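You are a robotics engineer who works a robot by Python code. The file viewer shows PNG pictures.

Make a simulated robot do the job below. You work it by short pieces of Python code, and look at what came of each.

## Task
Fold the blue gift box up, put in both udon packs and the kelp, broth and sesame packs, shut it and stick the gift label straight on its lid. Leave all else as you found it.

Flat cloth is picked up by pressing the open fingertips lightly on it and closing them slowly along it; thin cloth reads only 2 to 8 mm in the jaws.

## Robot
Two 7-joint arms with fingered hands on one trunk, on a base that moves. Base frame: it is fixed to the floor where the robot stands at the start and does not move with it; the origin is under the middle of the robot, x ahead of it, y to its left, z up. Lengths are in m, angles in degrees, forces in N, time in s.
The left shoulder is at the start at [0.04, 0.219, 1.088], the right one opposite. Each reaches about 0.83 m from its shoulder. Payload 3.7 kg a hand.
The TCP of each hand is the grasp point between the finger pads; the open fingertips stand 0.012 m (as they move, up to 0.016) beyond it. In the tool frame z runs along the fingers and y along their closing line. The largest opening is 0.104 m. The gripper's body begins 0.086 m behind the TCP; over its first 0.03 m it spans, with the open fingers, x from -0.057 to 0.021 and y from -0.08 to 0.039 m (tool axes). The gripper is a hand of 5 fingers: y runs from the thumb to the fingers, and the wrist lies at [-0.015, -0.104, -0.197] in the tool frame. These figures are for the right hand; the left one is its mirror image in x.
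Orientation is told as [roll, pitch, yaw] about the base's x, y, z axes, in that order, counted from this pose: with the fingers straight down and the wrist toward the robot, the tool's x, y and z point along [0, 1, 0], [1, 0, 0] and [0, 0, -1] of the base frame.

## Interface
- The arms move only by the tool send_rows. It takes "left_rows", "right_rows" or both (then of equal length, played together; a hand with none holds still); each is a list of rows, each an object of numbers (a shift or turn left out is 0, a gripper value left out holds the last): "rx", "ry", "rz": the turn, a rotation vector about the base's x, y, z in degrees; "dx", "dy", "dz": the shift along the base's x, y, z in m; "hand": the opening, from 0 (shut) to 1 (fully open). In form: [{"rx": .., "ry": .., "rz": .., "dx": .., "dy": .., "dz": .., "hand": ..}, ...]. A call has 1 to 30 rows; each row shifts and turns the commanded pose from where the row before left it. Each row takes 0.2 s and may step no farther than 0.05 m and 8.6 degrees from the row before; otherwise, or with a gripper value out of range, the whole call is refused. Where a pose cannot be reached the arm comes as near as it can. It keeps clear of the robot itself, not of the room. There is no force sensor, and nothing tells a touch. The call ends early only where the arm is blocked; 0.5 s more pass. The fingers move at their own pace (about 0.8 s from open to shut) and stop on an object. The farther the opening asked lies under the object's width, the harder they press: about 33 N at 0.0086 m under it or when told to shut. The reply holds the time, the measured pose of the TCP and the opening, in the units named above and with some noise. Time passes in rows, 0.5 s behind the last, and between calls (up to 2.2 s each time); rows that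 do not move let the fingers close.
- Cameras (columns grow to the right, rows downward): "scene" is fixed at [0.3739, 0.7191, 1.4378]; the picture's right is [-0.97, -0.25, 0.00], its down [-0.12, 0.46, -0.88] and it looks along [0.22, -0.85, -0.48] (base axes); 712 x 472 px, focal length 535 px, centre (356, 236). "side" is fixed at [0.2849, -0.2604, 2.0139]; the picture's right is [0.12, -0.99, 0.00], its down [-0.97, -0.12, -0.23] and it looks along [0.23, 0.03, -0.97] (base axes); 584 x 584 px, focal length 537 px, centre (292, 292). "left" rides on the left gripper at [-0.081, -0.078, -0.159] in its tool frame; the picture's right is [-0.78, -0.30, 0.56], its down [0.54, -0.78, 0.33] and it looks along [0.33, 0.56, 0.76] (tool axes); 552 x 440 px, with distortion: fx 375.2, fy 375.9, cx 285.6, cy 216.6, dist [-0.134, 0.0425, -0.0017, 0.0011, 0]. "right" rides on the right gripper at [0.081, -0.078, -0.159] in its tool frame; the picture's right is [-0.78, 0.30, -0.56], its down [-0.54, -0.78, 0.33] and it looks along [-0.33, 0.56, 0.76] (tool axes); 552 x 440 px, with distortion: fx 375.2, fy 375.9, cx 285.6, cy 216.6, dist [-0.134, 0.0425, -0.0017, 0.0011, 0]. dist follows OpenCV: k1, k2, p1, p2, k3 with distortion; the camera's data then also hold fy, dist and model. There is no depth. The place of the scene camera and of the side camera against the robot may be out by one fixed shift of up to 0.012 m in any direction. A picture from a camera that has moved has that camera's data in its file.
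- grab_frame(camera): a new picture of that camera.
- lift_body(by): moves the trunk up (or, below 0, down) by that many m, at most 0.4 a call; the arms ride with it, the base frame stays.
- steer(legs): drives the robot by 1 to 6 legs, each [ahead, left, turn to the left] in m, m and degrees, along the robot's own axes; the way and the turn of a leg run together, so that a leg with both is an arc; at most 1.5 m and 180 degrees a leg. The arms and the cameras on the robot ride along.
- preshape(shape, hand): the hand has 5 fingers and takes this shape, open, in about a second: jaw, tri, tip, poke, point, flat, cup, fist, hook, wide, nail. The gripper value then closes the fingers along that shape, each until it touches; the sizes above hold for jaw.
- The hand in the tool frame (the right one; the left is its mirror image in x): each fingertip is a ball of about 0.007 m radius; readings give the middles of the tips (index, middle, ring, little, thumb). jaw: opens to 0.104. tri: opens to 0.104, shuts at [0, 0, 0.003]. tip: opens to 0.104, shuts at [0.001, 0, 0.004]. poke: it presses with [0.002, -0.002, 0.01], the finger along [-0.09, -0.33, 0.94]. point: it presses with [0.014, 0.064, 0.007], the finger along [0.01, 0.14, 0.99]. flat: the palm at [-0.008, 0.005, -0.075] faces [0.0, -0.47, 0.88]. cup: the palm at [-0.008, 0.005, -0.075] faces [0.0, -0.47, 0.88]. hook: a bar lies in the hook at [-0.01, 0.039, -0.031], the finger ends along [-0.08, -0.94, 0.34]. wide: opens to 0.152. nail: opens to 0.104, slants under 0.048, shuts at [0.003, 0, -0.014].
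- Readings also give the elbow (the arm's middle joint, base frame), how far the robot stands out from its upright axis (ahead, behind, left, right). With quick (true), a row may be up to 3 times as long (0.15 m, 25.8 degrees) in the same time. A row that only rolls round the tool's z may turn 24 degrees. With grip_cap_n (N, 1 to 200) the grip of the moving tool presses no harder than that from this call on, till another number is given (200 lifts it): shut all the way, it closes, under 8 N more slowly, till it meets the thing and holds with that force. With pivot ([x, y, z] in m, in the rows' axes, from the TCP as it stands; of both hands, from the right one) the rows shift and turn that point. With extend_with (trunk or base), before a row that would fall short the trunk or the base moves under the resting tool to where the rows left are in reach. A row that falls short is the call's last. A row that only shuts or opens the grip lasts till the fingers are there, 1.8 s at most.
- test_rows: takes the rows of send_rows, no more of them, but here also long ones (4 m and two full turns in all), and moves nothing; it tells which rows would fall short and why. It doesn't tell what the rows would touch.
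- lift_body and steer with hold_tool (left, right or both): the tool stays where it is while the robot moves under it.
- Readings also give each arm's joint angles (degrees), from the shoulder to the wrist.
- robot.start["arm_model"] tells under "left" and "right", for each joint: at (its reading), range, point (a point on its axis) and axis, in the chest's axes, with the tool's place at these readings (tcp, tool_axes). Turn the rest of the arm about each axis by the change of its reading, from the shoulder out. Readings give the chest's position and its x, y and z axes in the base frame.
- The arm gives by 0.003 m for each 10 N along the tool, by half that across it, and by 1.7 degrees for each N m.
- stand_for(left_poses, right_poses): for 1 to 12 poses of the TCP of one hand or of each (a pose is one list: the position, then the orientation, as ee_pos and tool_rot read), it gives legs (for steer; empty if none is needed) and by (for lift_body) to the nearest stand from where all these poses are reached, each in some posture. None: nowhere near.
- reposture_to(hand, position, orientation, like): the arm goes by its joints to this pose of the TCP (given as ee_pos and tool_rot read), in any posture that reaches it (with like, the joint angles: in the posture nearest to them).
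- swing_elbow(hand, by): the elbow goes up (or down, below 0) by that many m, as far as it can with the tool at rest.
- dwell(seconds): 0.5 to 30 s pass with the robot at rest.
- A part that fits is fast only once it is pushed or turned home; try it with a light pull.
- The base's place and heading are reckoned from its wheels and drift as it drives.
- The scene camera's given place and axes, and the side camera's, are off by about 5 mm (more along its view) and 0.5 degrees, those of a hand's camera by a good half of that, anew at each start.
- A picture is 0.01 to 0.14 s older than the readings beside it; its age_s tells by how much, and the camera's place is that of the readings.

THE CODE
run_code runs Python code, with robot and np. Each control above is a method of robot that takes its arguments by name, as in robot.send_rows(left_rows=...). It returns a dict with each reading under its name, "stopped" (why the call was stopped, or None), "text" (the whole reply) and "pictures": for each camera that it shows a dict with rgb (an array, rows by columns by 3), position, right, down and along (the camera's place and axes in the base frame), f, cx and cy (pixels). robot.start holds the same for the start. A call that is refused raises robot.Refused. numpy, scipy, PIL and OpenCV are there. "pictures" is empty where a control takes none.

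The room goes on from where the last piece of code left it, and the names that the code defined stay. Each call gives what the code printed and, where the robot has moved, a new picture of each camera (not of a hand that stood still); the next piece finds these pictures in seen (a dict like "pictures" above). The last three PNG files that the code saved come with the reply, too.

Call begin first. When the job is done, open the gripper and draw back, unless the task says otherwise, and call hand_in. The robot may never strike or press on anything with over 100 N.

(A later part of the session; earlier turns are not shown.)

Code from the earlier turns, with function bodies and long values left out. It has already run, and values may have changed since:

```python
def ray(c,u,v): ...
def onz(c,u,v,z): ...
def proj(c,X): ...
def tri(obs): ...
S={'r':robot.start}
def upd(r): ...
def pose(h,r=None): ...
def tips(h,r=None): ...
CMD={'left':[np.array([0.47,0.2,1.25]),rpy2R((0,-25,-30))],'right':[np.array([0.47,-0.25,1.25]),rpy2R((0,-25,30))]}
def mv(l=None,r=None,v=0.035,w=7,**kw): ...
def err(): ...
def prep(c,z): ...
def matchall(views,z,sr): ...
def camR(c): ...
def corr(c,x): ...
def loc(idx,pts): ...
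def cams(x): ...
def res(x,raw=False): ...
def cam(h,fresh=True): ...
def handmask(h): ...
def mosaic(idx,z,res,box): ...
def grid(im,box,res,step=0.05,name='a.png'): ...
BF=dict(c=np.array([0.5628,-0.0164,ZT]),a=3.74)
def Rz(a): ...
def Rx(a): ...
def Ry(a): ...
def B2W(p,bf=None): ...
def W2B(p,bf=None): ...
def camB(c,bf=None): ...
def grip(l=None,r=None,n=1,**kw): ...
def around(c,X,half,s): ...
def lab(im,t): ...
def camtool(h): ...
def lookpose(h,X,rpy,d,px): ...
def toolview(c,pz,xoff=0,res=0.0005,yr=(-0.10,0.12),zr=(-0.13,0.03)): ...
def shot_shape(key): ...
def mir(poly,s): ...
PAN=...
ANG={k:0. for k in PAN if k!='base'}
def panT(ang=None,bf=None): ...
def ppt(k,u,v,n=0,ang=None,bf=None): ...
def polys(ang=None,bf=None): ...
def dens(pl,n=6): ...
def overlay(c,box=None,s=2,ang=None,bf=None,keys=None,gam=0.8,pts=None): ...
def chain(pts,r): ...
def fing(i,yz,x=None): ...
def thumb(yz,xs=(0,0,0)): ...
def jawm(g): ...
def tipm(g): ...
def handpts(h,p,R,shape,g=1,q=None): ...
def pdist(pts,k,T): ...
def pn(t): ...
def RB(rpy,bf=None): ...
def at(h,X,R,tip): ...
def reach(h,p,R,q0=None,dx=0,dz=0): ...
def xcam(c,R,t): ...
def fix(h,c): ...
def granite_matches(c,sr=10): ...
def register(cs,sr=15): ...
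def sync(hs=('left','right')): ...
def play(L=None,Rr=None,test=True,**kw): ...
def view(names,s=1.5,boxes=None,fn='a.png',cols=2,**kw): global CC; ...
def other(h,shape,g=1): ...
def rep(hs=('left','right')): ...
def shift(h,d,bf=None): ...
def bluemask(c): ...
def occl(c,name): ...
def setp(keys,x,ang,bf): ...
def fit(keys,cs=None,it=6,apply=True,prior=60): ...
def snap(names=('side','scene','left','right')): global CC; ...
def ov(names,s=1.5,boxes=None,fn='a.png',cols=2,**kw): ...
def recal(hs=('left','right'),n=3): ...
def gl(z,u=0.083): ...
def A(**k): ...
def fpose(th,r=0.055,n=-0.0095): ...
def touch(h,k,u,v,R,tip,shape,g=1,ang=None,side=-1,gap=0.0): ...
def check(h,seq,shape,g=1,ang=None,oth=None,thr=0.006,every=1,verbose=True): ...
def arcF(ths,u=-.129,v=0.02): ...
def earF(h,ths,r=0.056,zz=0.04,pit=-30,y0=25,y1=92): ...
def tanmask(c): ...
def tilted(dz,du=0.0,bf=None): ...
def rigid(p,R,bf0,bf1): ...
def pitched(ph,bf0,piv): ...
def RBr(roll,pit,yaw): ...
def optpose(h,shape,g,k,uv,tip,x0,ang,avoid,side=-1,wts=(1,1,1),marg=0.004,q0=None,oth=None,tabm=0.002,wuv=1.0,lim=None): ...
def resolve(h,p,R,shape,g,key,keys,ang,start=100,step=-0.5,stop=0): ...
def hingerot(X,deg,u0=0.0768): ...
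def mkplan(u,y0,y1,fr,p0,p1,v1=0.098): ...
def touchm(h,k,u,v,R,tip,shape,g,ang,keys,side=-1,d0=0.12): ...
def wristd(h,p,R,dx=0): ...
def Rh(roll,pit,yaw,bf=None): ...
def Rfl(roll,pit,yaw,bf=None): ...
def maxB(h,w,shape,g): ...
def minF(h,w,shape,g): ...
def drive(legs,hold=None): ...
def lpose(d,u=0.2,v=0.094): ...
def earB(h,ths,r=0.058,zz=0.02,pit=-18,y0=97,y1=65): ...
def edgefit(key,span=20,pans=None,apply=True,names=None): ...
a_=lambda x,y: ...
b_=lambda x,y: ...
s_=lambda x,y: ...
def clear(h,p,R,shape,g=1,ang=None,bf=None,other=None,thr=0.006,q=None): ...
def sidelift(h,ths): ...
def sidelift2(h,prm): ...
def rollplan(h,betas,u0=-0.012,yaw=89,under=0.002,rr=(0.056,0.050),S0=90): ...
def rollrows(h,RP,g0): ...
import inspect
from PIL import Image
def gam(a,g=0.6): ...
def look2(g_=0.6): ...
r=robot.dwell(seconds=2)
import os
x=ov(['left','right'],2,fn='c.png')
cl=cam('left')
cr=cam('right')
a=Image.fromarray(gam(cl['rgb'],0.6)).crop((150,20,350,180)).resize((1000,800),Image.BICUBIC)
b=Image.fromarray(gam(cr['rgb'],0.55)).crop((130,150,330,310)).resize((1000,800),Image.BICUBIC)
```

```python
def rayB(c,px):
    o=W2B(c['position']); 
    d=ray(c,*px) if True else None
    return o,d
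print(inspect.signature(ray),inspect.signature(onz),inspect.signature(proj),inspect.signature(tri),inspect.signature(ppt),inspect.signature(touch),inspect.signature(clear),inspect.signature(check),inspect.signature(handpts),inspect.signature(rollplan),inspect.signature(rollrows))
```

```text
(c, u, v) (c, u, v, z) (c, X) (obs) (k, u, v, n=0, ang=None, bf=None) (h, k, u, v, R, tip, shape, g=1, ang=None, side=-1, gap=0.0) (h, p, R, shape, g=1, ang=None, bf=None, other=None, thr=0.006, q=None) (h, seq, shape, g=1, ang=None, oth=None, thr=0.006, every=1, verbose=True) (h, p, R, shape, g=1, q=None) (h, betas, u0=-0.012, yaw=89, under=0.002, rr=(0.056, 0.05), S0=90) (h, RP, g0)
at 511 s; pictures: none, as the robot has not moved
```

```python
def rB(c,u,v):
    o=W2B(c['position']); d=ray(c,u,v)
    if isinstance(d,tuple): d=d[1]
    return o,W2B(np.array(c['position'])+d)-o
def onu(c,px,uu):
    o,d=rB(c,*px); return o+d*(uu-o[0])/d[0]
for px,uu in [((278.6,94),-0.027),((215.6,135.6),0.027),((309.6,74.3),-0.054)]:
    o,d=rB(cl,*px)
    print(onu(cl,px,uu).round(4), (o+d*(0.003-o[2])/d[2]).round(4), (o+d*(0.01-o[2])/d[2]).round(4))
for px in [(130+318/5,150+300/5),(130+322/5,150+287/5),(130+378/5,150+315/5),(130+422/5,150+243/5),(130+47/5,150+578/5),(130+999/5,150+613/5),(130+950/5,150+705/5)]:
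    o,d=rB(cr,*px)
    print(np.round(px,1),[(o+d*(z-o[2])/d[2]).round(4) for z in (0.0,0.077,0.081)])
```

```text
[-0.027  -0.0735  0.0134] [-0.0218 -0.0861  0.003 ] [-0.0253 -0.0776  0.01  ]
[ 0.027  -0.071   0.0158] [ 0.038  -0.0865  0.003 ] [ 0.032 -0.078  0.01 ]
[-0.054  -0.0625  0.0221] [-0.0475 -0.0857  0.003 ] [-0.0499 -0.0772  0.01  ]
[193.6 210. ] [array([-0.0635, -0.0719,  0.    ]), array([-0.0761, -0.1167,  0.077 ]), array([-0.0767, -0.119 ,  0.081 ])]
[194.4 207.4] [array([-0.0638, -0.0701,  0.    ]), array([-0.0762, -0.1156,  0.077 ]), array([-0.0769, -0.118 ,  0.081 ])]
[205.6 213. ] [array([-0.0562, -0.0692,  0.    ]), array([-0.0716, -0.1151,  0.077 ]), array([-0.0724, -0.1175,  0.081 ])]
[214.4 198.6] [array([-0.0553, -0.057 ,  0.    ]), array([-0.0711, -0.1076,  0.077 ]), array([-0.0719, -0.1103,  0.081 ])]
[139.4 265.6] [array([-0.0753, -0.118 ,  0.    ]), array([-0.0832, -0.1447,  0.077 ]), array([-0.0837, -0.1461,  0.081 ])]
[329.8 272.6] [array([ 0.0427, -0.0569,  0.    ]), array([-0.0115, -0.1076,  0.077 ]), array([-0.0143, -0.1102,  0.081 ])]
[320. 291.] [array([ 0.0384, -0.074 ,  0.    ]), array([-0.0141, -0.118 ,  0.077 ]), array([-0.0169, -0.1203,  0.081 ])]
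at 511 s; pictures: none, as the robot has not moved
```

```python
Image.fromarray(gam(cl['rgb'],0.55)).crop((190,370,430,440)).resize((1200,350),Image.BICUBIC).save('a.png')
Image.fromarray(gam(cl['rgb'],0.45)).crop((40,0,220,170)).resize((900,850),Image.BICUBIC).save('b.png')
for px in [(347.5,414),(348.5,426),(258.5,429),(260.5,439)]:
    o,d=rB(cl,*px); print((o+d*(0.0022-o[2])/d[2]).round(4))
print(S['r']['text'][:3000])
```

```text
[-0.0221  0.1146  0.0022]
[-0.0214  0.1196  0.0022]
[0.0286 0.1146 0.0022]
[0.0282 0.1194 0.0022]
t: 511.4
left_ee_pos: [0.47, 0.022, 0.9247]
left_tool_rot: [0.5, -0.2, -80.1]
left_gripper_width: 0.0474
left_shape: jaw
left_fingertips: [[-0.0062, 0.0305, 0.0038], [0.0105, 0.0313, 0.0038], [0.0268, 0.0315, -0.0001], [0.0415, 0.0328, -0.012], [0.0004, -0.031, 0.0029]]
left_joint angles: [63.8, 19.8, -60.3, 71.5, 83.0, -69.9, -40.2]
left_elbow: [0.237, 0.3125, 1.0855]
right_ee_pos: [0.4655, -0.137, 0.9502]
right_tool_rot: [-0.3, -1.4, 89.0]
right_gripper_width: 0.0365
right_shape: jaw
right_fingertips: [[0.0059, 0.0258, 0.0042], [-0.011, 0.0256, 0.0031], [-0.0272, 0.0275, -0.0002], [-0.0433, 0.0243, -0.0113], [0.0002, -0.0203, 0.0025]]
right_joint angles: [53.7, 22.4, -29.7, 71.7, 75.6, -95.1, -60.1]
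right_elbow: [0.2123, -0.3322, 1.0479]
trunk travel left (down, up): [-0.447, 0.025]
robot x, y, heading: [-0.0787, 0.0025, 0.1]
stands out: [0.613, 0.31, 0.39, 0.405]
chest position: [-0.0776, 0.0011, 1.2081]
chest axes: [[1.0, 0.0047, -0.0012], [-0.0047, 1.0, -0.0003], [0.0012, 0.0003, 1.0]]
at 511 s; pictures: a.png, b.png
```

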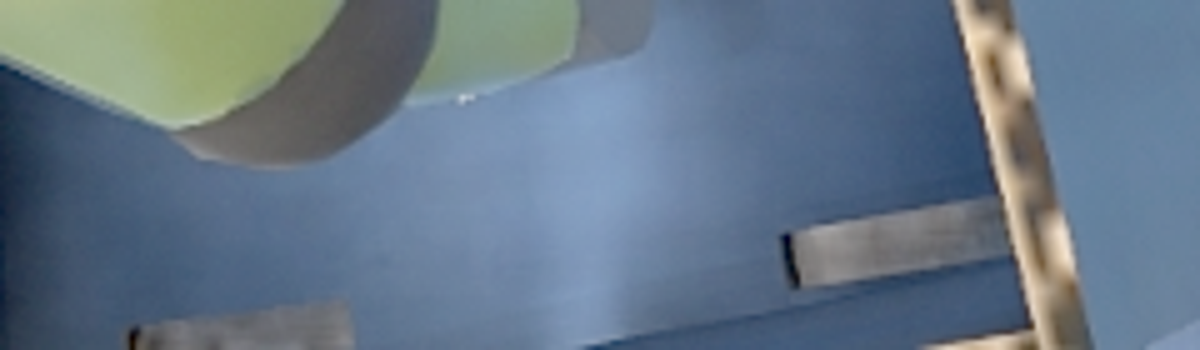

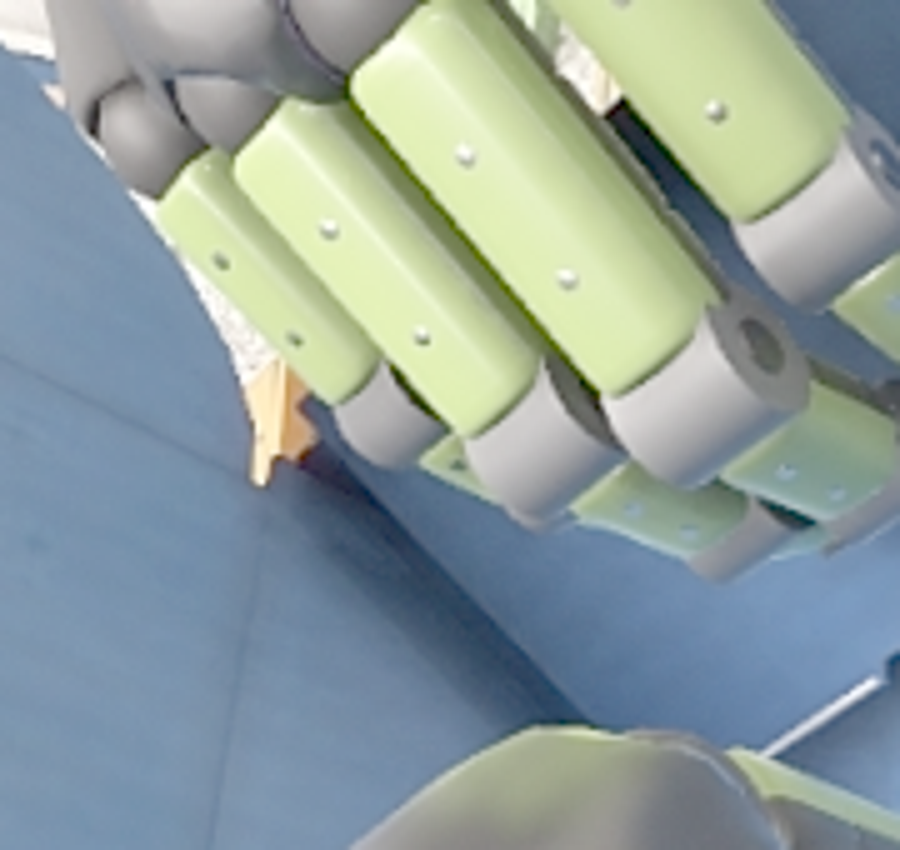

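```python
print(BF, CMD['right'][0], W2B(CMD['right'][0]))
BF0=dict(BF) if isinstance(BF,dict) else np.array(BF)
R=CMD['right'][1]
for z in (0.036,0.026,0.018):
  for roll in (0,8,-8):
    for (vv,gg,ang) in [(-0.102,0.42,A(Rr=92,Ir=66)),(-0.116,0.09,A(Rr=90,Ir=90))]:
        p=B2W((-0.009,vv,z)); Rr_=Rx(roll)@R
        print(z,roll,gg,clear('right',p,Rr_,'jaw',gg,ang=ang,thr=0.004))
```

```text
{'c': array([ 0.4798, -0.0291,  0.9095]), 'a': np.float64(-0.16873677455501487), 'p': 0, 'r': 0} [ 0.4671 -0.1402  0.9456] [-0.0123 -0.1111  0.0361]
0.036 0 0.42 {'eFr': (2.8, 'th2'), 'Sr': (0.7, 'th2')}
0.036 0 0.09 {'eFr': (-2.3, 'th2'), 'eBr': (3.5, 'r2'), 'Sr': (-4.4, 'th2'), 'Ir': (-1.1, 'r2')}
0.036 8 0.42 {'eFr': (2.1, 'th2'), 'Sr': (-0.0, 'th2')}
0.036 8 0.09 {'eFr': (-2.7, 'th2'), 'eBr': (2.4, 'l2'), 'Sr': (-4.8, 'th2'), 'Rr': (1.6, 'l0'), 'Ir': (-2.0, 'l2')}
0.036 -8 0.42 {'eFr': (3.0, 'th2'), 'Sr': (0.9, 'th2'), 'Rr': (0.9, 'th0')}
0.036 -8 0.09 {'eFr': (-2.1, 'th2'), 'eBr': (3.4, 'r2'), 'Sr': (-4.2, 'th2'), 'Rr': (0.7, 'th0'), 'Ir': (-1.3, 'm2')}
0.026 0 0.42 {'eFr': (2.8, 'th2'), 'Sr': (0.7, 'th2'), 'Rr': (3.5, 'th0')}
0.026 0 0.09 {'eFr': (-2.3, 'th2'), 'eBr': (3.5, 'r2'), 'Sr': (-4.4, 'th2'), 'Ir': (-1.1, 'r2')}
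0.026 8 0.42 {'eFr': (2.1, 'th2'), 'Sr': (-0.0, 'th2')}
0.026 8 0.09 {'eFr': (-2.7, 'th2'), 'eBr': (2.4, 'l2'), 'Sr': (-4.8, 'th2'), 'Rr': (0.6, 'l0'), 'Ir': (-2.0, 'l2')}
0.026 -8 0.42 {'eFr': (3.0, 'th2'), 'Sr': (-2.9, 'th0'), 'Rr': (-2.9, 'th0'), 'Ir': (3.1, 'th0')}
0.026 -8 0.09 {'eFr': (-2.1, 'th2'), 'eBr': (3.4, 'r2'), 'Sr': (-4.2, 'th2'), 'Rr': (-0.6, 'th0'), 'Ir': (-1.3, 'm2')}
0.018 0 0.42 {'eFr': (2.8, 'th2'), 'Sr': (0.7, 'th2'), 'Rr': (1.7, 'th0')}
0.018 0 0.09 {'eFr': (-2.3, 'th2'), 'eBr': (3.5, 'r2'), 'Sr': (-4.4, 'th2'), 'Ir': (-1.1, 'r2')}
0.018 8 0.42 {'eFr': (2.1, 'th2'), 'Sr': (-0.0, 'th2'), 'table': (2.8, 'th2')}
0.018 8 0.09 {'eFr': (-2.7, 'th2'), 'eBr': (2.3, 'l2'), 'Sr': (-4.8, 'th2'), 'Rr': (0.1, 'l0'), 'Ir': (-2.0, 'l2')}
0.018 -8 0.42 {'base': (0.8, 'i2'), 'eFr': (1.6, 'th0'), 'Sr': (-5.5, 'th0'), 'Rr': (-5.5, 'th0'), 'Ir': (0.2, 'th0'), 'table': (3.0, 'i2')}
0.018 -8 0.09 {'base': (3.1, 'i2'), 'eFr': (-2.1, 'th2'), 'eBr': (3.4, 'r2'), 'Sr': (-4.2, 'th2'), 'Rr': (-1.3, 'th0'), 'Ir': (-1.3, 'm2')}
at 511 s; pictures: none, as the robot has not moved
```

```python
R=Rx(3)@CMD['right'][1]
mv(r=[(B2W((-0.008,-0.102,0.038)),R,0.39)],v=0.02)
rep(['right'])
mv(r=[(B2W((-0.008,-0.101,0.021)),R,0.39)],v=0.008)
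rep(['right'])
print([W2B(t).round(4) for t in tips('right')])
grip(r=0.0,n=2)
rep(['left','right'])
print([W2B(t).round(4) for t in tips('right')])
look2()
```

```text
right err [-3.1 -0.2  1.2] tipz [36.9 37.4 41.3 53.6 34.9] w 0.0373
   right err [-1.5 -0.  -1.2] tipz [17.3 17.8 21.9 33.4 14.8] w 0.0401
[array([-0.0145, -0.0733,  0.0173]), array([ 0.0021, -0.072 ,  0.0178]), array([ 0.0181, -0.0739,  0.0219]), array([ 0.034 , -0.0726,  0.0334]), array([-0.0094, -0.129 ,  0.0148])]
   left err [-0.2  1.  10.8] tipz [10.6 11.2 14.6 26.7 11.5] w 0.0481
   right err [-1.6 -4.6 -3.9] tipz [15.  16.  19.4 30.1 15.7] w 0.0183
[array([-0.0122, -0.0922,  0.015 ]), array([ 0.0018, -0.0906,  0.016 ]), array([ 0.0185, -0.0901,  0.0194]), array([ 0.033 , -0.0899,  0.0301]), array([-0.0085, -0.1168,  0.0157])]
at 514 s; pictures: scene, right, side, a.png, b.png
```

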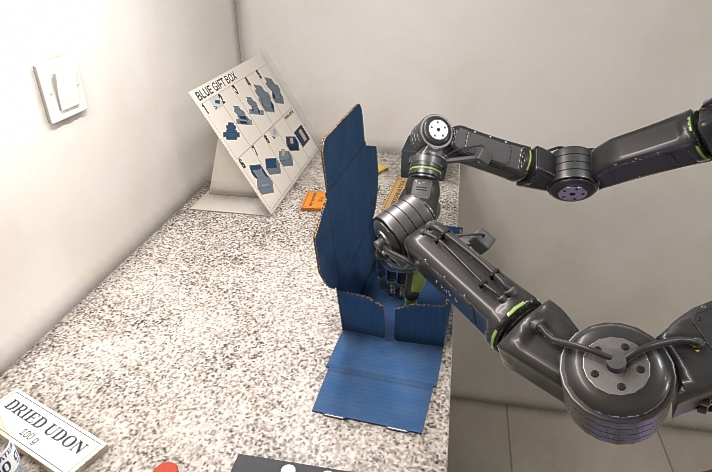

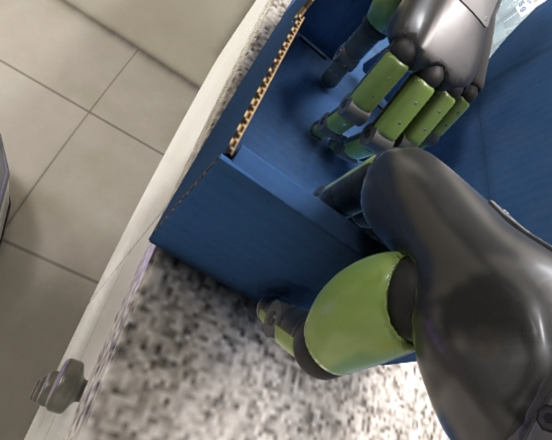

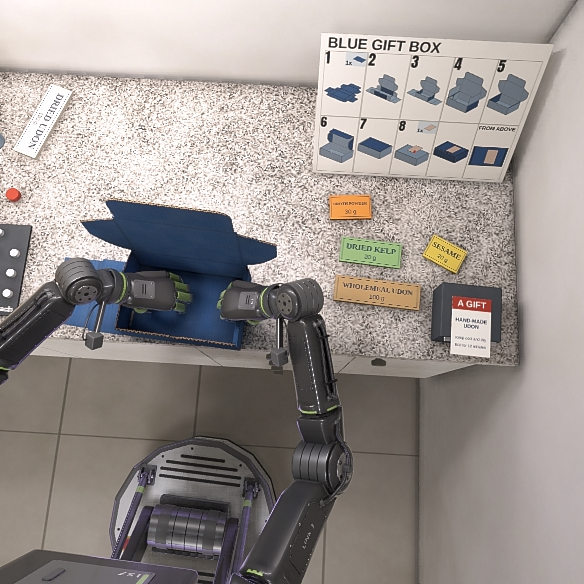

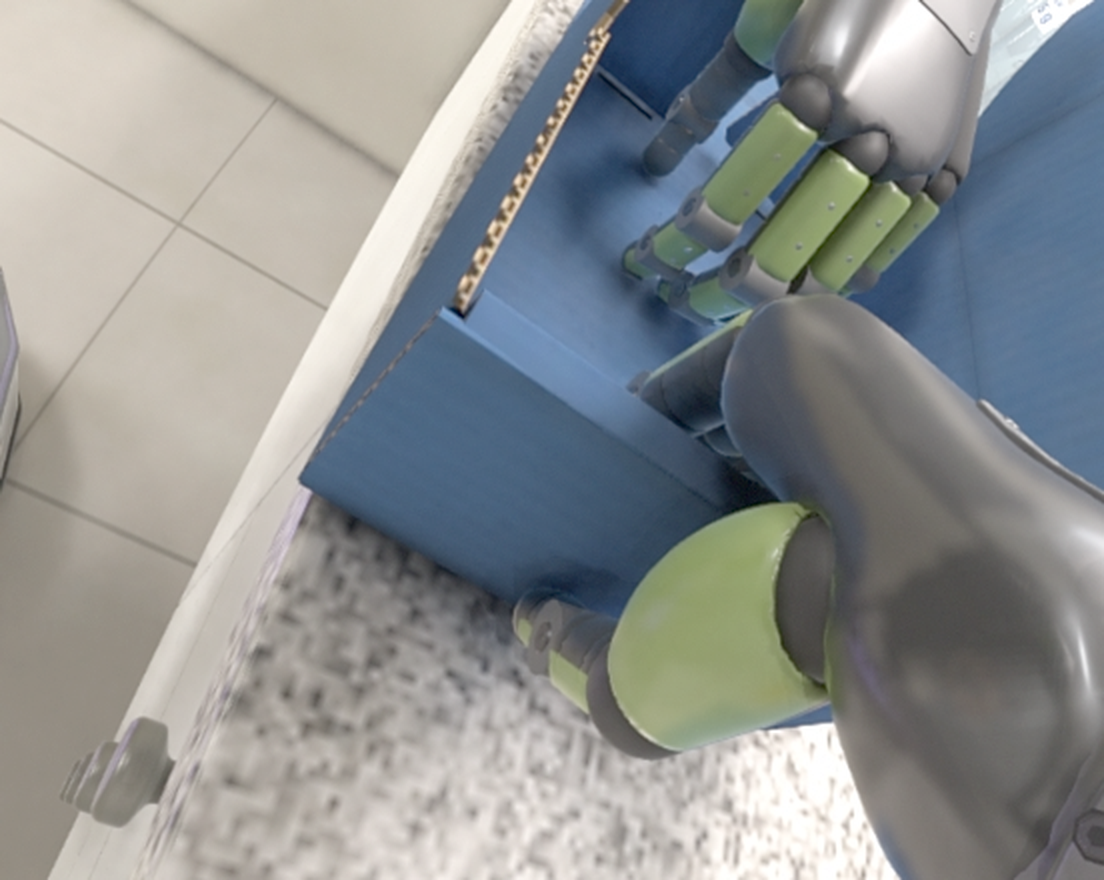

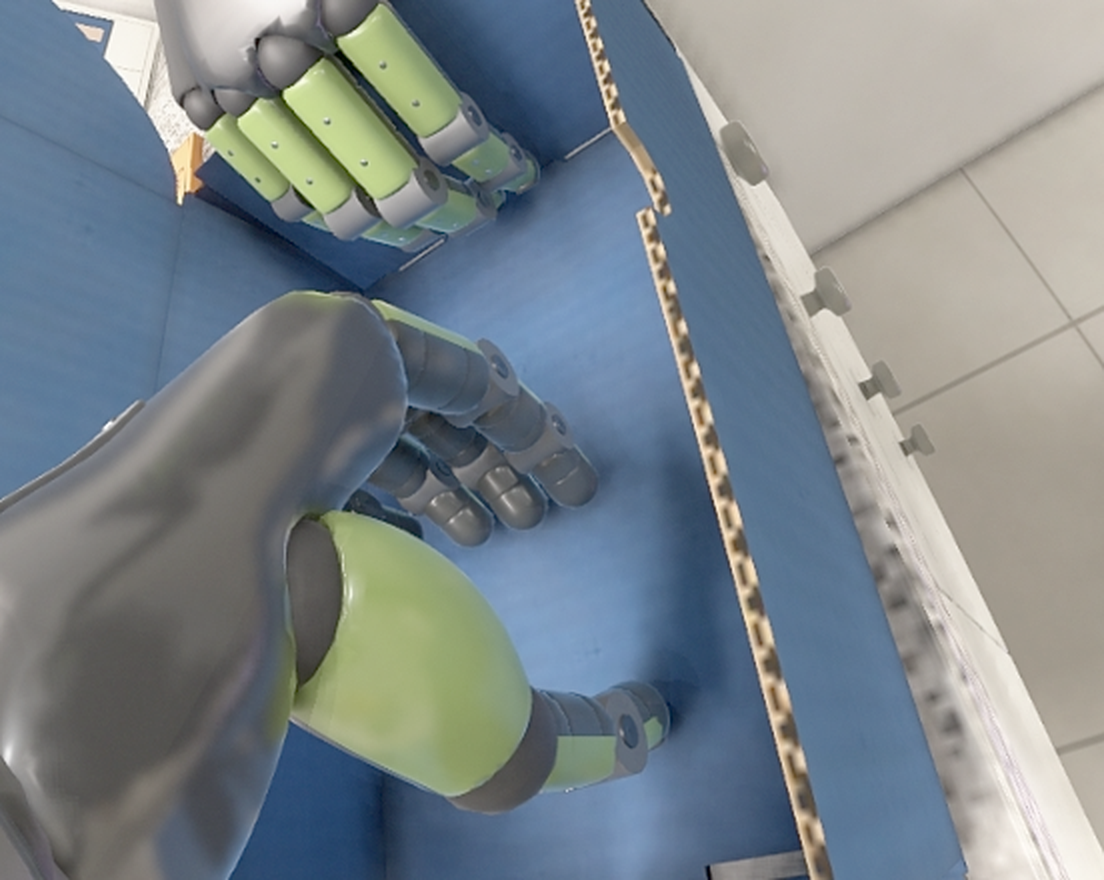

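```python
shift('right',(0,-0.005,-0.002))
r=robot.dwell(seconds=10); upd(r); rep(['left','right'])
print([W2B(t).round(4) for t in tips('right')])
cl=cam('left')
Image.fromarray(gam(cl['rgb'],0.5)).crop((150,20,350,180)).resize((1000,800),Image.BICUBIC).save('a.png')
```

```text
left err [-0.1 -0.9 11.5] tipz [11.9 12.2 15.1 27.1 12.7] w 0.0465
   right err [-0.9 -3.  -2.7] tipz [16.1 17.4 20.6 31.1 16.2] w 0.0137
[array([-0.0156, -0.0925,  0.0161]), array([ 0.0019, -0.0928,  0.0174]), array([ 0.0172, -0.0925,  0.0206]), array([ 0.0344, -0.0919,  0.0311]), array([-0.0089, -0.1155,  0.0162])]
at 524 s; pictures: scene, right, side, a.png
```

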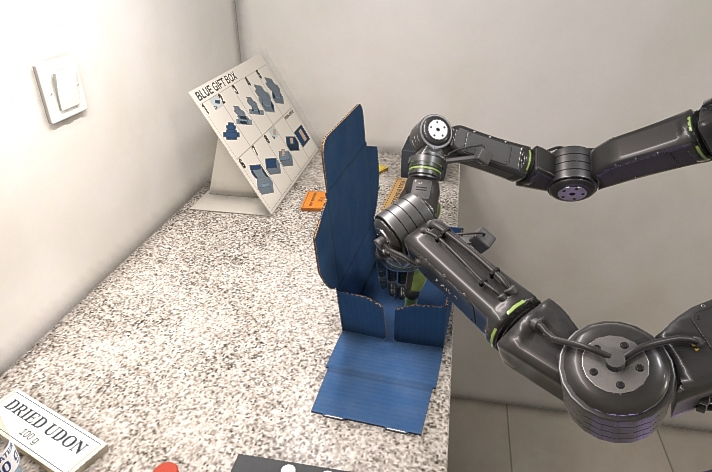

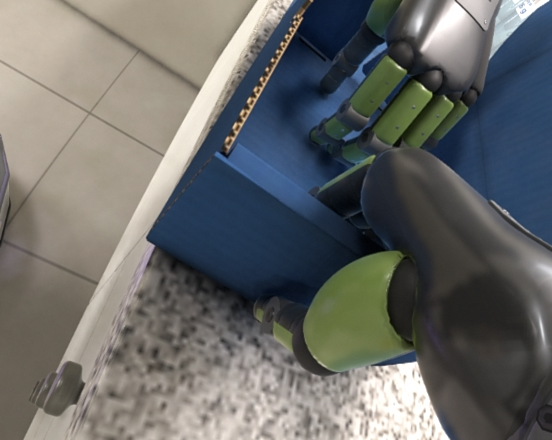

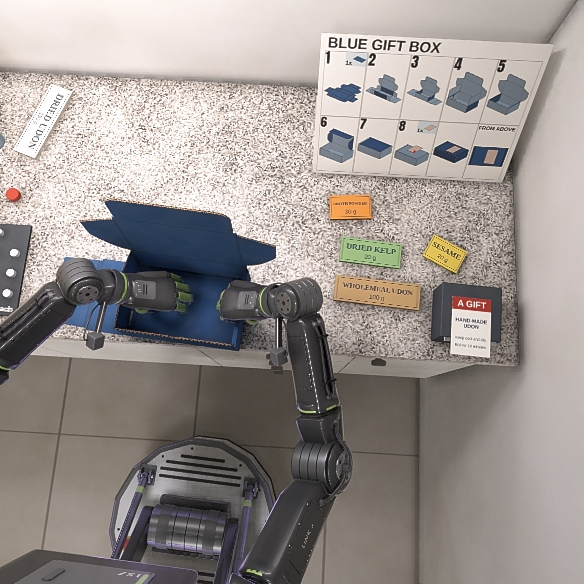

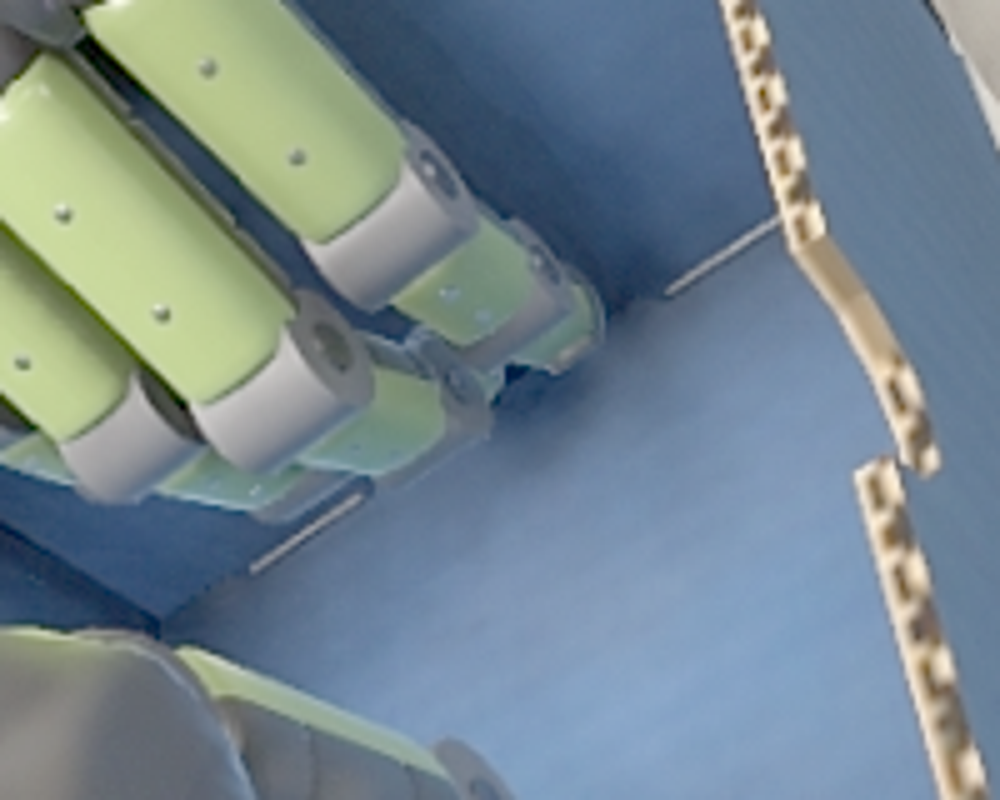

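```python
p,R=pose('right')
mv(r=[(p+[0,0,0.003],None,0.25)],v=0.01)
grip(r=0.5,n=2)
rep(['right'])
cl=cam('left')
Image.fromarray(gam(cl['rgb'],0.5)).crop((150,20,350,180)).resize((1000,800),Image.BICUBIC).save('a.png')
shift('right',(0,0,0.11))
rep(['left','right'])
cl=cam('left')
Image.fromarray(gam(cl['rgb'],0.6)).resize((1104,880),Image.BICUBIC).save('b.png')
```

```text
right err [-2.2 -0.6 -0.7] tipz [19.4 18.9 23.5 35.  15.3] w 0.0529
   left err [-0.1  1.1 12.3] tipz [13.  13.  15.9 27.9 12.7] w 0.0464
   right err [-2.2 -0.6 -0.7] tipz [19.4 18.9 23.5 35.  15.3] w 0.0529
at 526 s; pictures: scene, right, side, a.png, b.png
```

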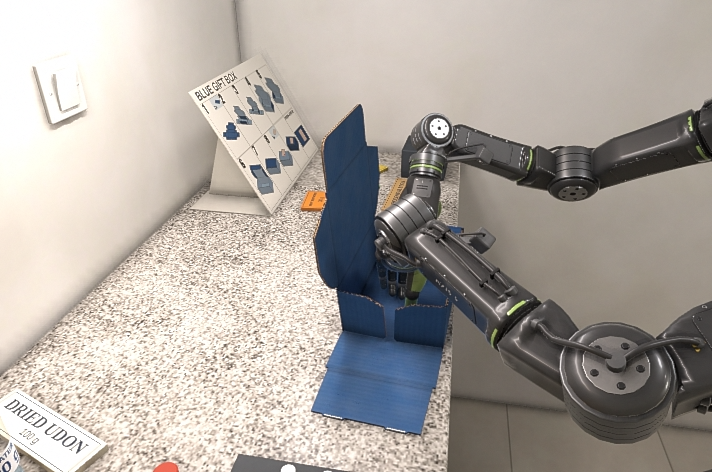

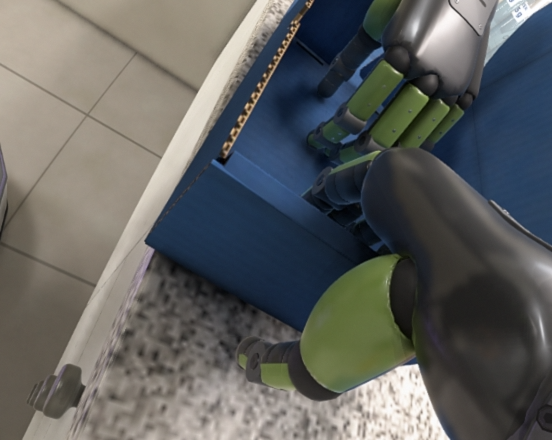

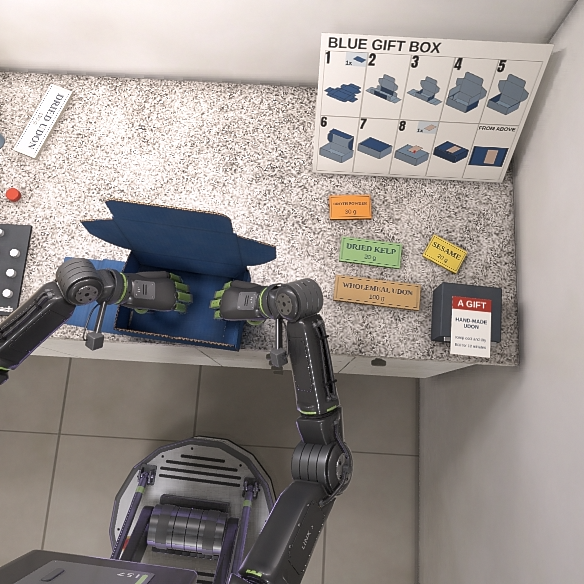

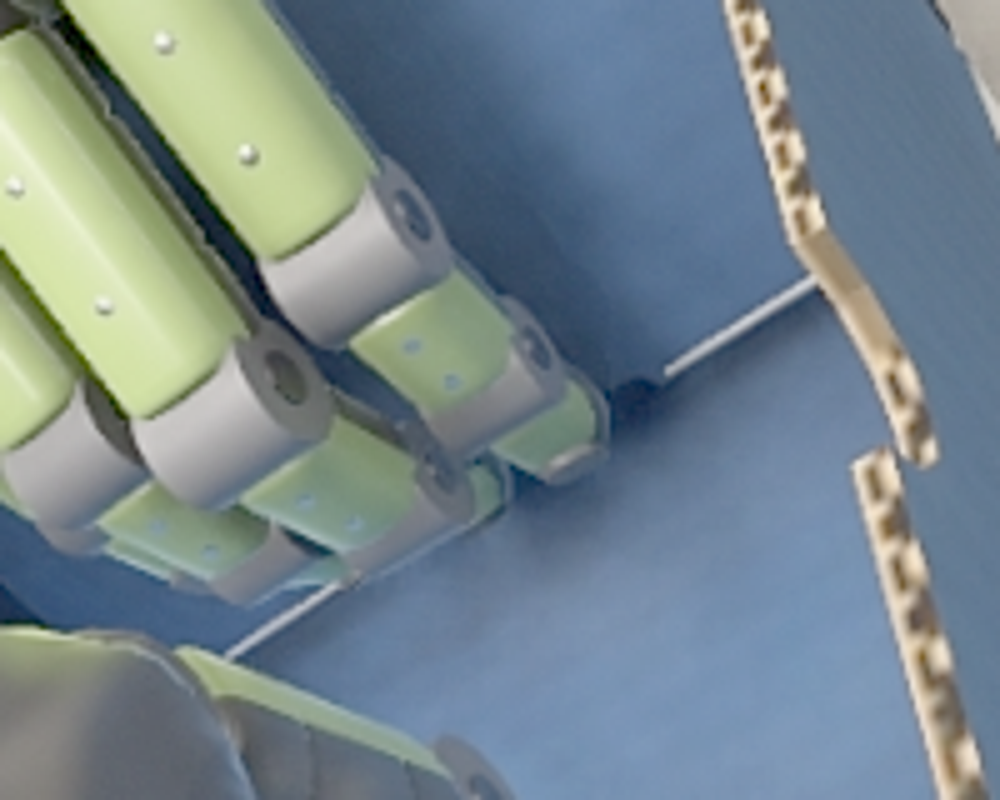

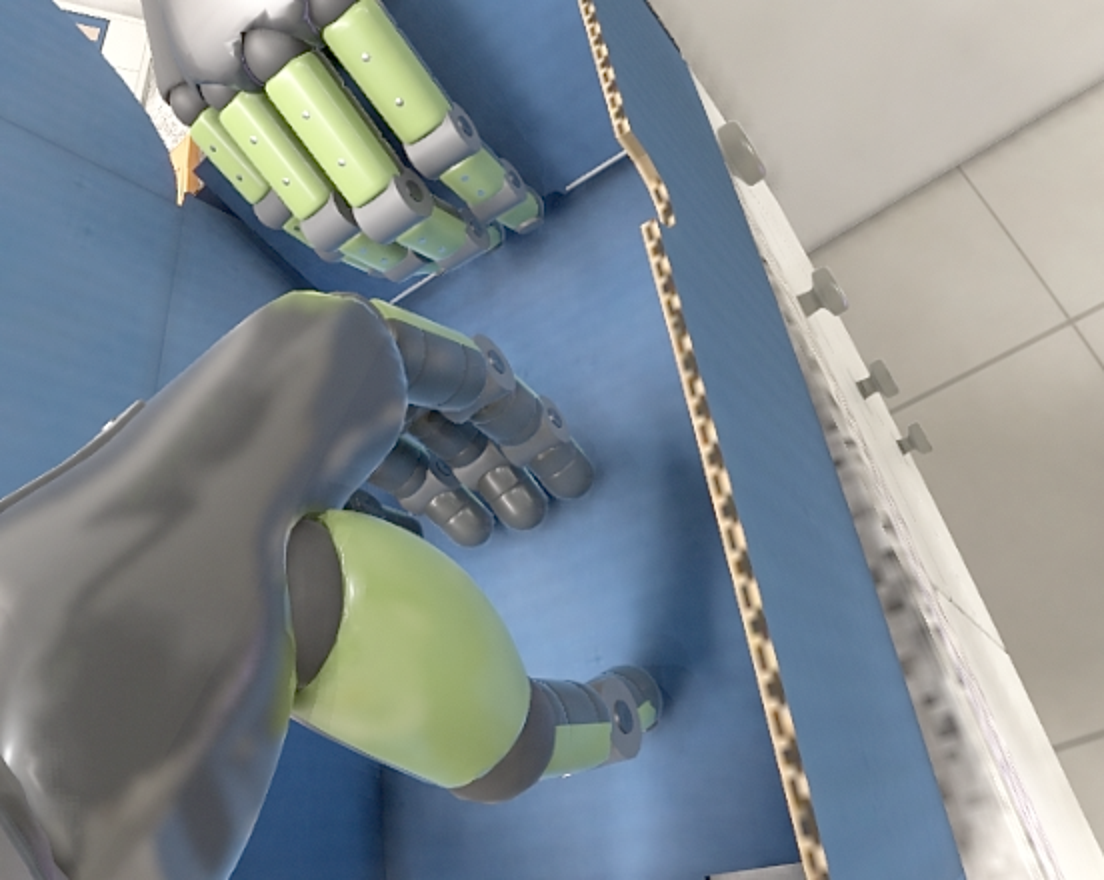

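```python
ANG.update(Rr=80,Ir=85)
snap(); fit(['x','y','a','B'])
print(BF,ANG['B'])
print([W2B(t).round(4) for t in tips('right')], W2B(pose('right')[0]))
cl=cam('left')
for px in [(353,438)]:
    o,d=rB(cl,*px); print((o+d*(0.0022-o[2])/d[2]).round(4))
ov(['left','right'],1.3,fn='c.png')
```

```text
fit {'x': -1.5, 'y': 9.8, 'a': -0.1, 'B': 84.8} med px 0.62 | box in counter frame [-78.2  -0.1   0. ] -4.48
{'c': array([ 0.4783, -0.0193,  0.9095]), 'a': np.float64(-0.2485870112460653), 'p': 0, 'r': 0} 84.7851097790529
[array([-0.0154, -0.0804,  0.0194]), array([ 0.0019, -0.0812,  0.0189]), array([ 0.0182, -0.081 ,  0.0235]), array([ 0.033 , -0.0808,  0.035 ]), array([-0.0099, -0.1475,  0.0153])] [-0.0094 -0.1144  0.0206]
[-0.0209  0.1145  0.0022]
at 526 s; pictures: c.png
```

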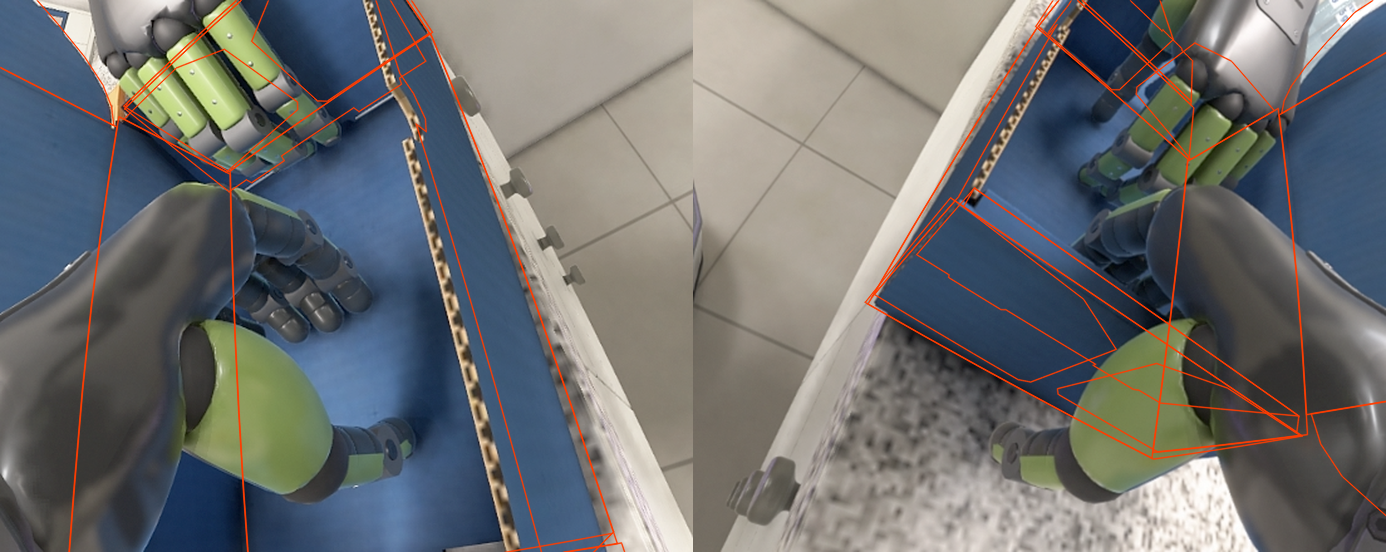

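```python
BF['c']=BF['c']+np.array([0.004,0.003,0])
R=Rx(-2)@CMD['right'][1]
def st(h='right'):
    rep(['left','right']); print([W2B(t).round(4) for t in tips(h)])
def zoomL(fn='a.png',box=(150,20,350,180),name='left',g_=0.5):
    c=cam(name); s=1000//(box[2]-box[0])
    Image.fromarray(gam(c['rgb'],g_)).crop(box).resize(((box[2]-box[0])*s,(box[3]-box[1])*s),Image.BICUBIC).save(fn)
mv(r=[(B2W((-0.010,-0.118,0.020)),R,0.5)],v=0.02)
grip(r=0.0,n=3)
st(); zoomL('a.png')
mv(r=[(B2W((-0.010,-0.120,0.014)),Rx(-3)@R,0.0)],v=0.003)
r=robot.dwell(seconds=1); upd(r)
st(); zoomL('b.png')
```

```text
left err [ 0.4  1.3 11.9] tipz [12.3 12.7 15.6 27.6 12.9] w 0.0471
   right err [-1.  -4.9 -2.9] tipz [15.1 16.3 17.9 30.  16.9] w 0.0168
[array([-0.015 , -0.1046,  0.0151]), array([-0.0006, -0.1041,  0.0163]), array([ 0.0154, -0.1039,  0.0179]), array([ 0.0318, -0.1011,  0.03  ]), array([-0.01  , -0.1225,  0.0169])]
   left err [ 0.2  1.8 12. ] tipz [12.9 11.9 15.7 27.7 12.5] w 0.0476
   right err [-1.1 -2.4  3. ] tipz [13.  15.8 18.  28.6 16.9] w 0.0163
[array([-0.0162, -0.1045,  0.013 ]), array([-0.0005, -0.1045,  0.0158]), array([ 0.0173, -0.1052,  0.018 ]), array([ 0.0317, -0.1018,  0.0286]), array([-0.0119, -0.1234,  0.0169])]
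at 532 s; pictures: scene, right, side, a.png, b.png
```

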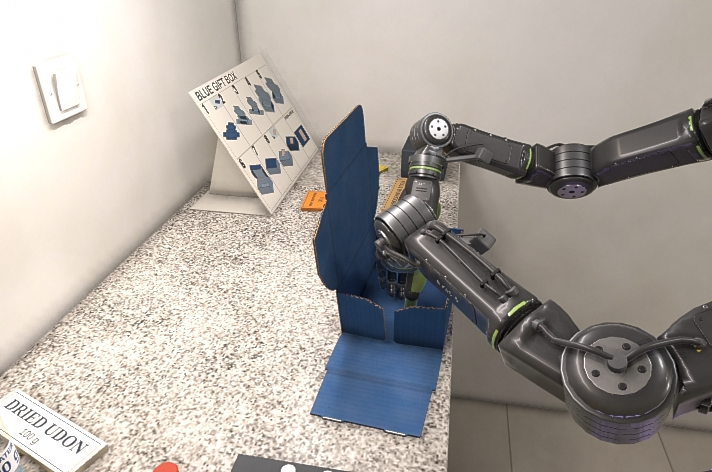

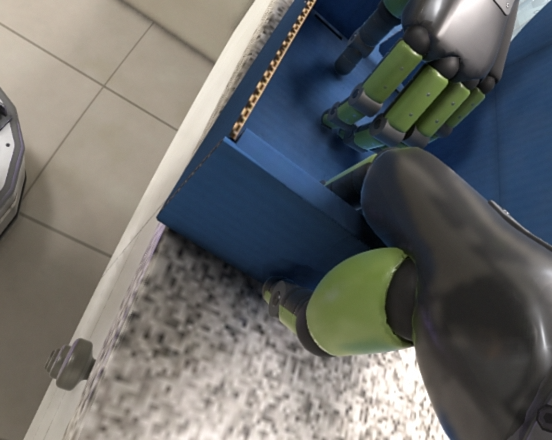

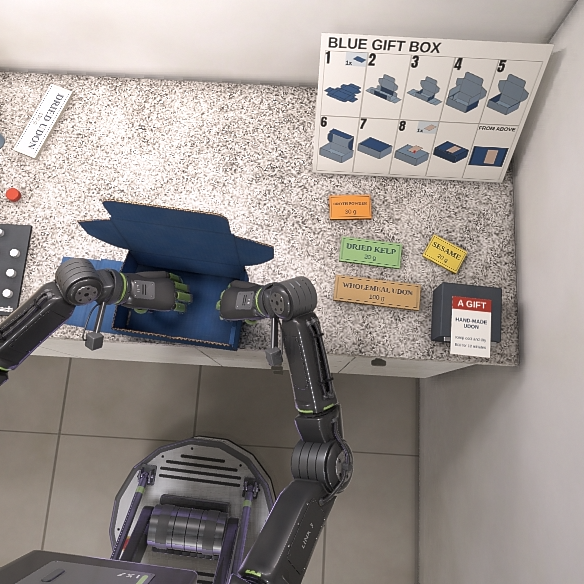

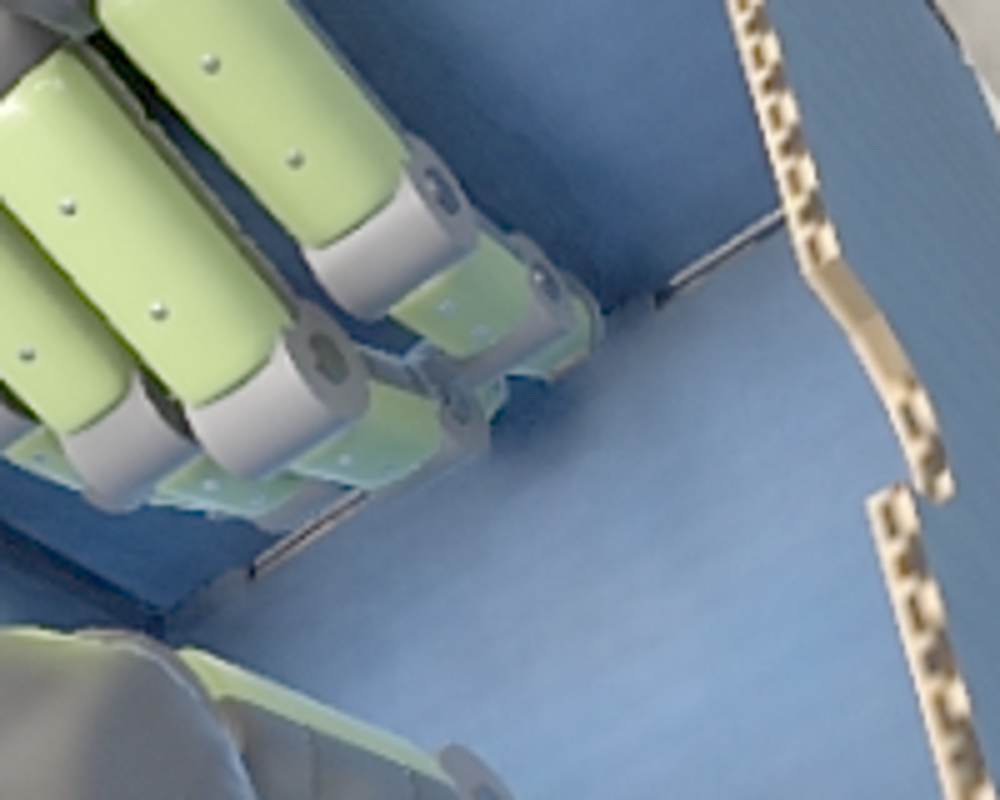

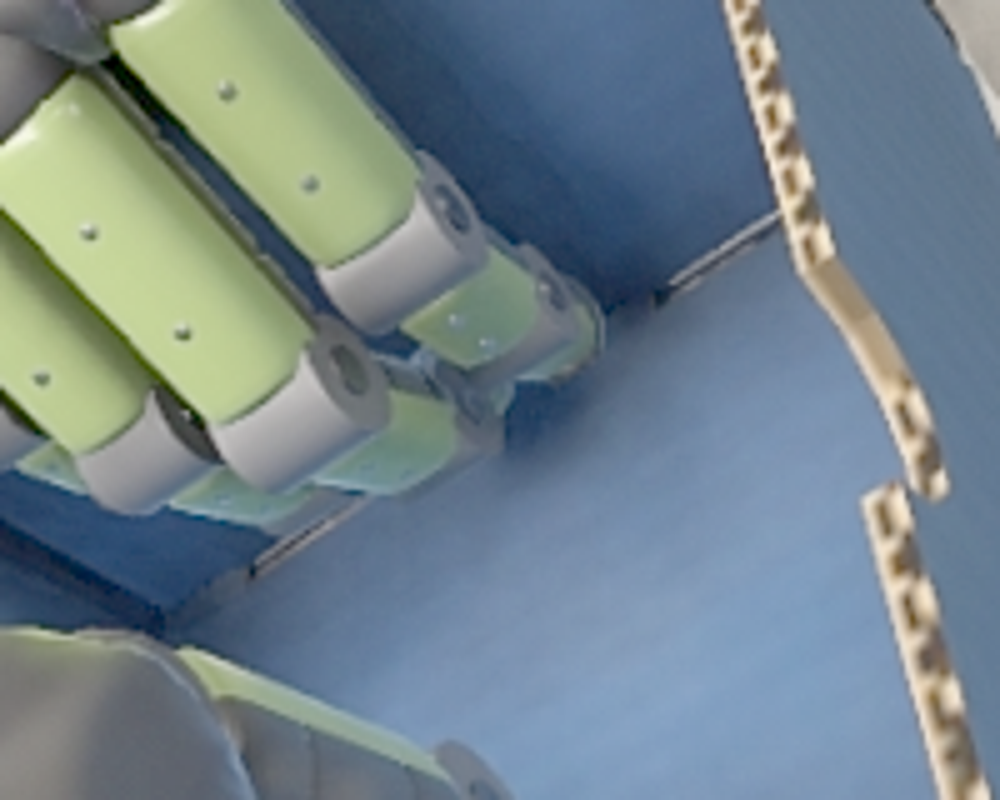

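```python
r=robot.dwell(seconds=5); upd(r)
p,R=CMD['right']
mv(r=[(p+[0,0.002,0.002],None,0.13)],v=0.002)
st()
grip(r=0.2,n=2); st()
grip(r=0.4,n=2); st(); zoomL('a.png')
```

```text
left err [ 0.2  1.4 12.1] tipz [12.1 11.4 15.8 27.8 12.3] w 0.0472
   right err [-0.8 -4.5  2.2] tipz [14.5 17.4 20.5 29.6 16.2] w 0.0143
[array([-0.017 , -0.1056,  0.0145]), array([ 0.    , -0.1037,  0.0174]), array([ 0.0166, -0.1045,  0.0205]), array([ 0.0321, -0.1018,  0.0296]), array([-0.0113, -0.1253,  0.0162])]
   left err [ 0.2  1.8 12. ] tipz [12.  11.3 15.7 27.7 12.2] w 0.0472
   right err [-1.   0.7 -0.4] tipz [11.9 15.3 16.1 27.4 13.9] w 0.0167
[array([-0.0167, -0.0994,  0.0119]), array([ 0.0003, -0.1031,  0.0153]), array([ 0.0171, -0.1033,  0.0161]), array([ 0.0307, -0.0982,  0.0274]), array([-0.0117, -0.1258,  0.0139])]
   left err [ 0.2  1.8 12.1] tipz [12.1 11.4 15.8 27.8 12.3] w 0.0472
   right err [-1.1  0.9 -0.2] tipz [11.4 11.  14.5 27.8 13.8] w 0.0417
[array([-0.0177, -0.0881,  0.0114]), array([ 0.0005, -0.0897,  0.011 ]), array([ 0.0178, -0.0899,  0.0145]), array([ 0.0316, -0.0862,  0.0278]), array([-0.011 , -0.1459,  0.0138])]
at 540 s; pictures: scene, right, side, a.png
```

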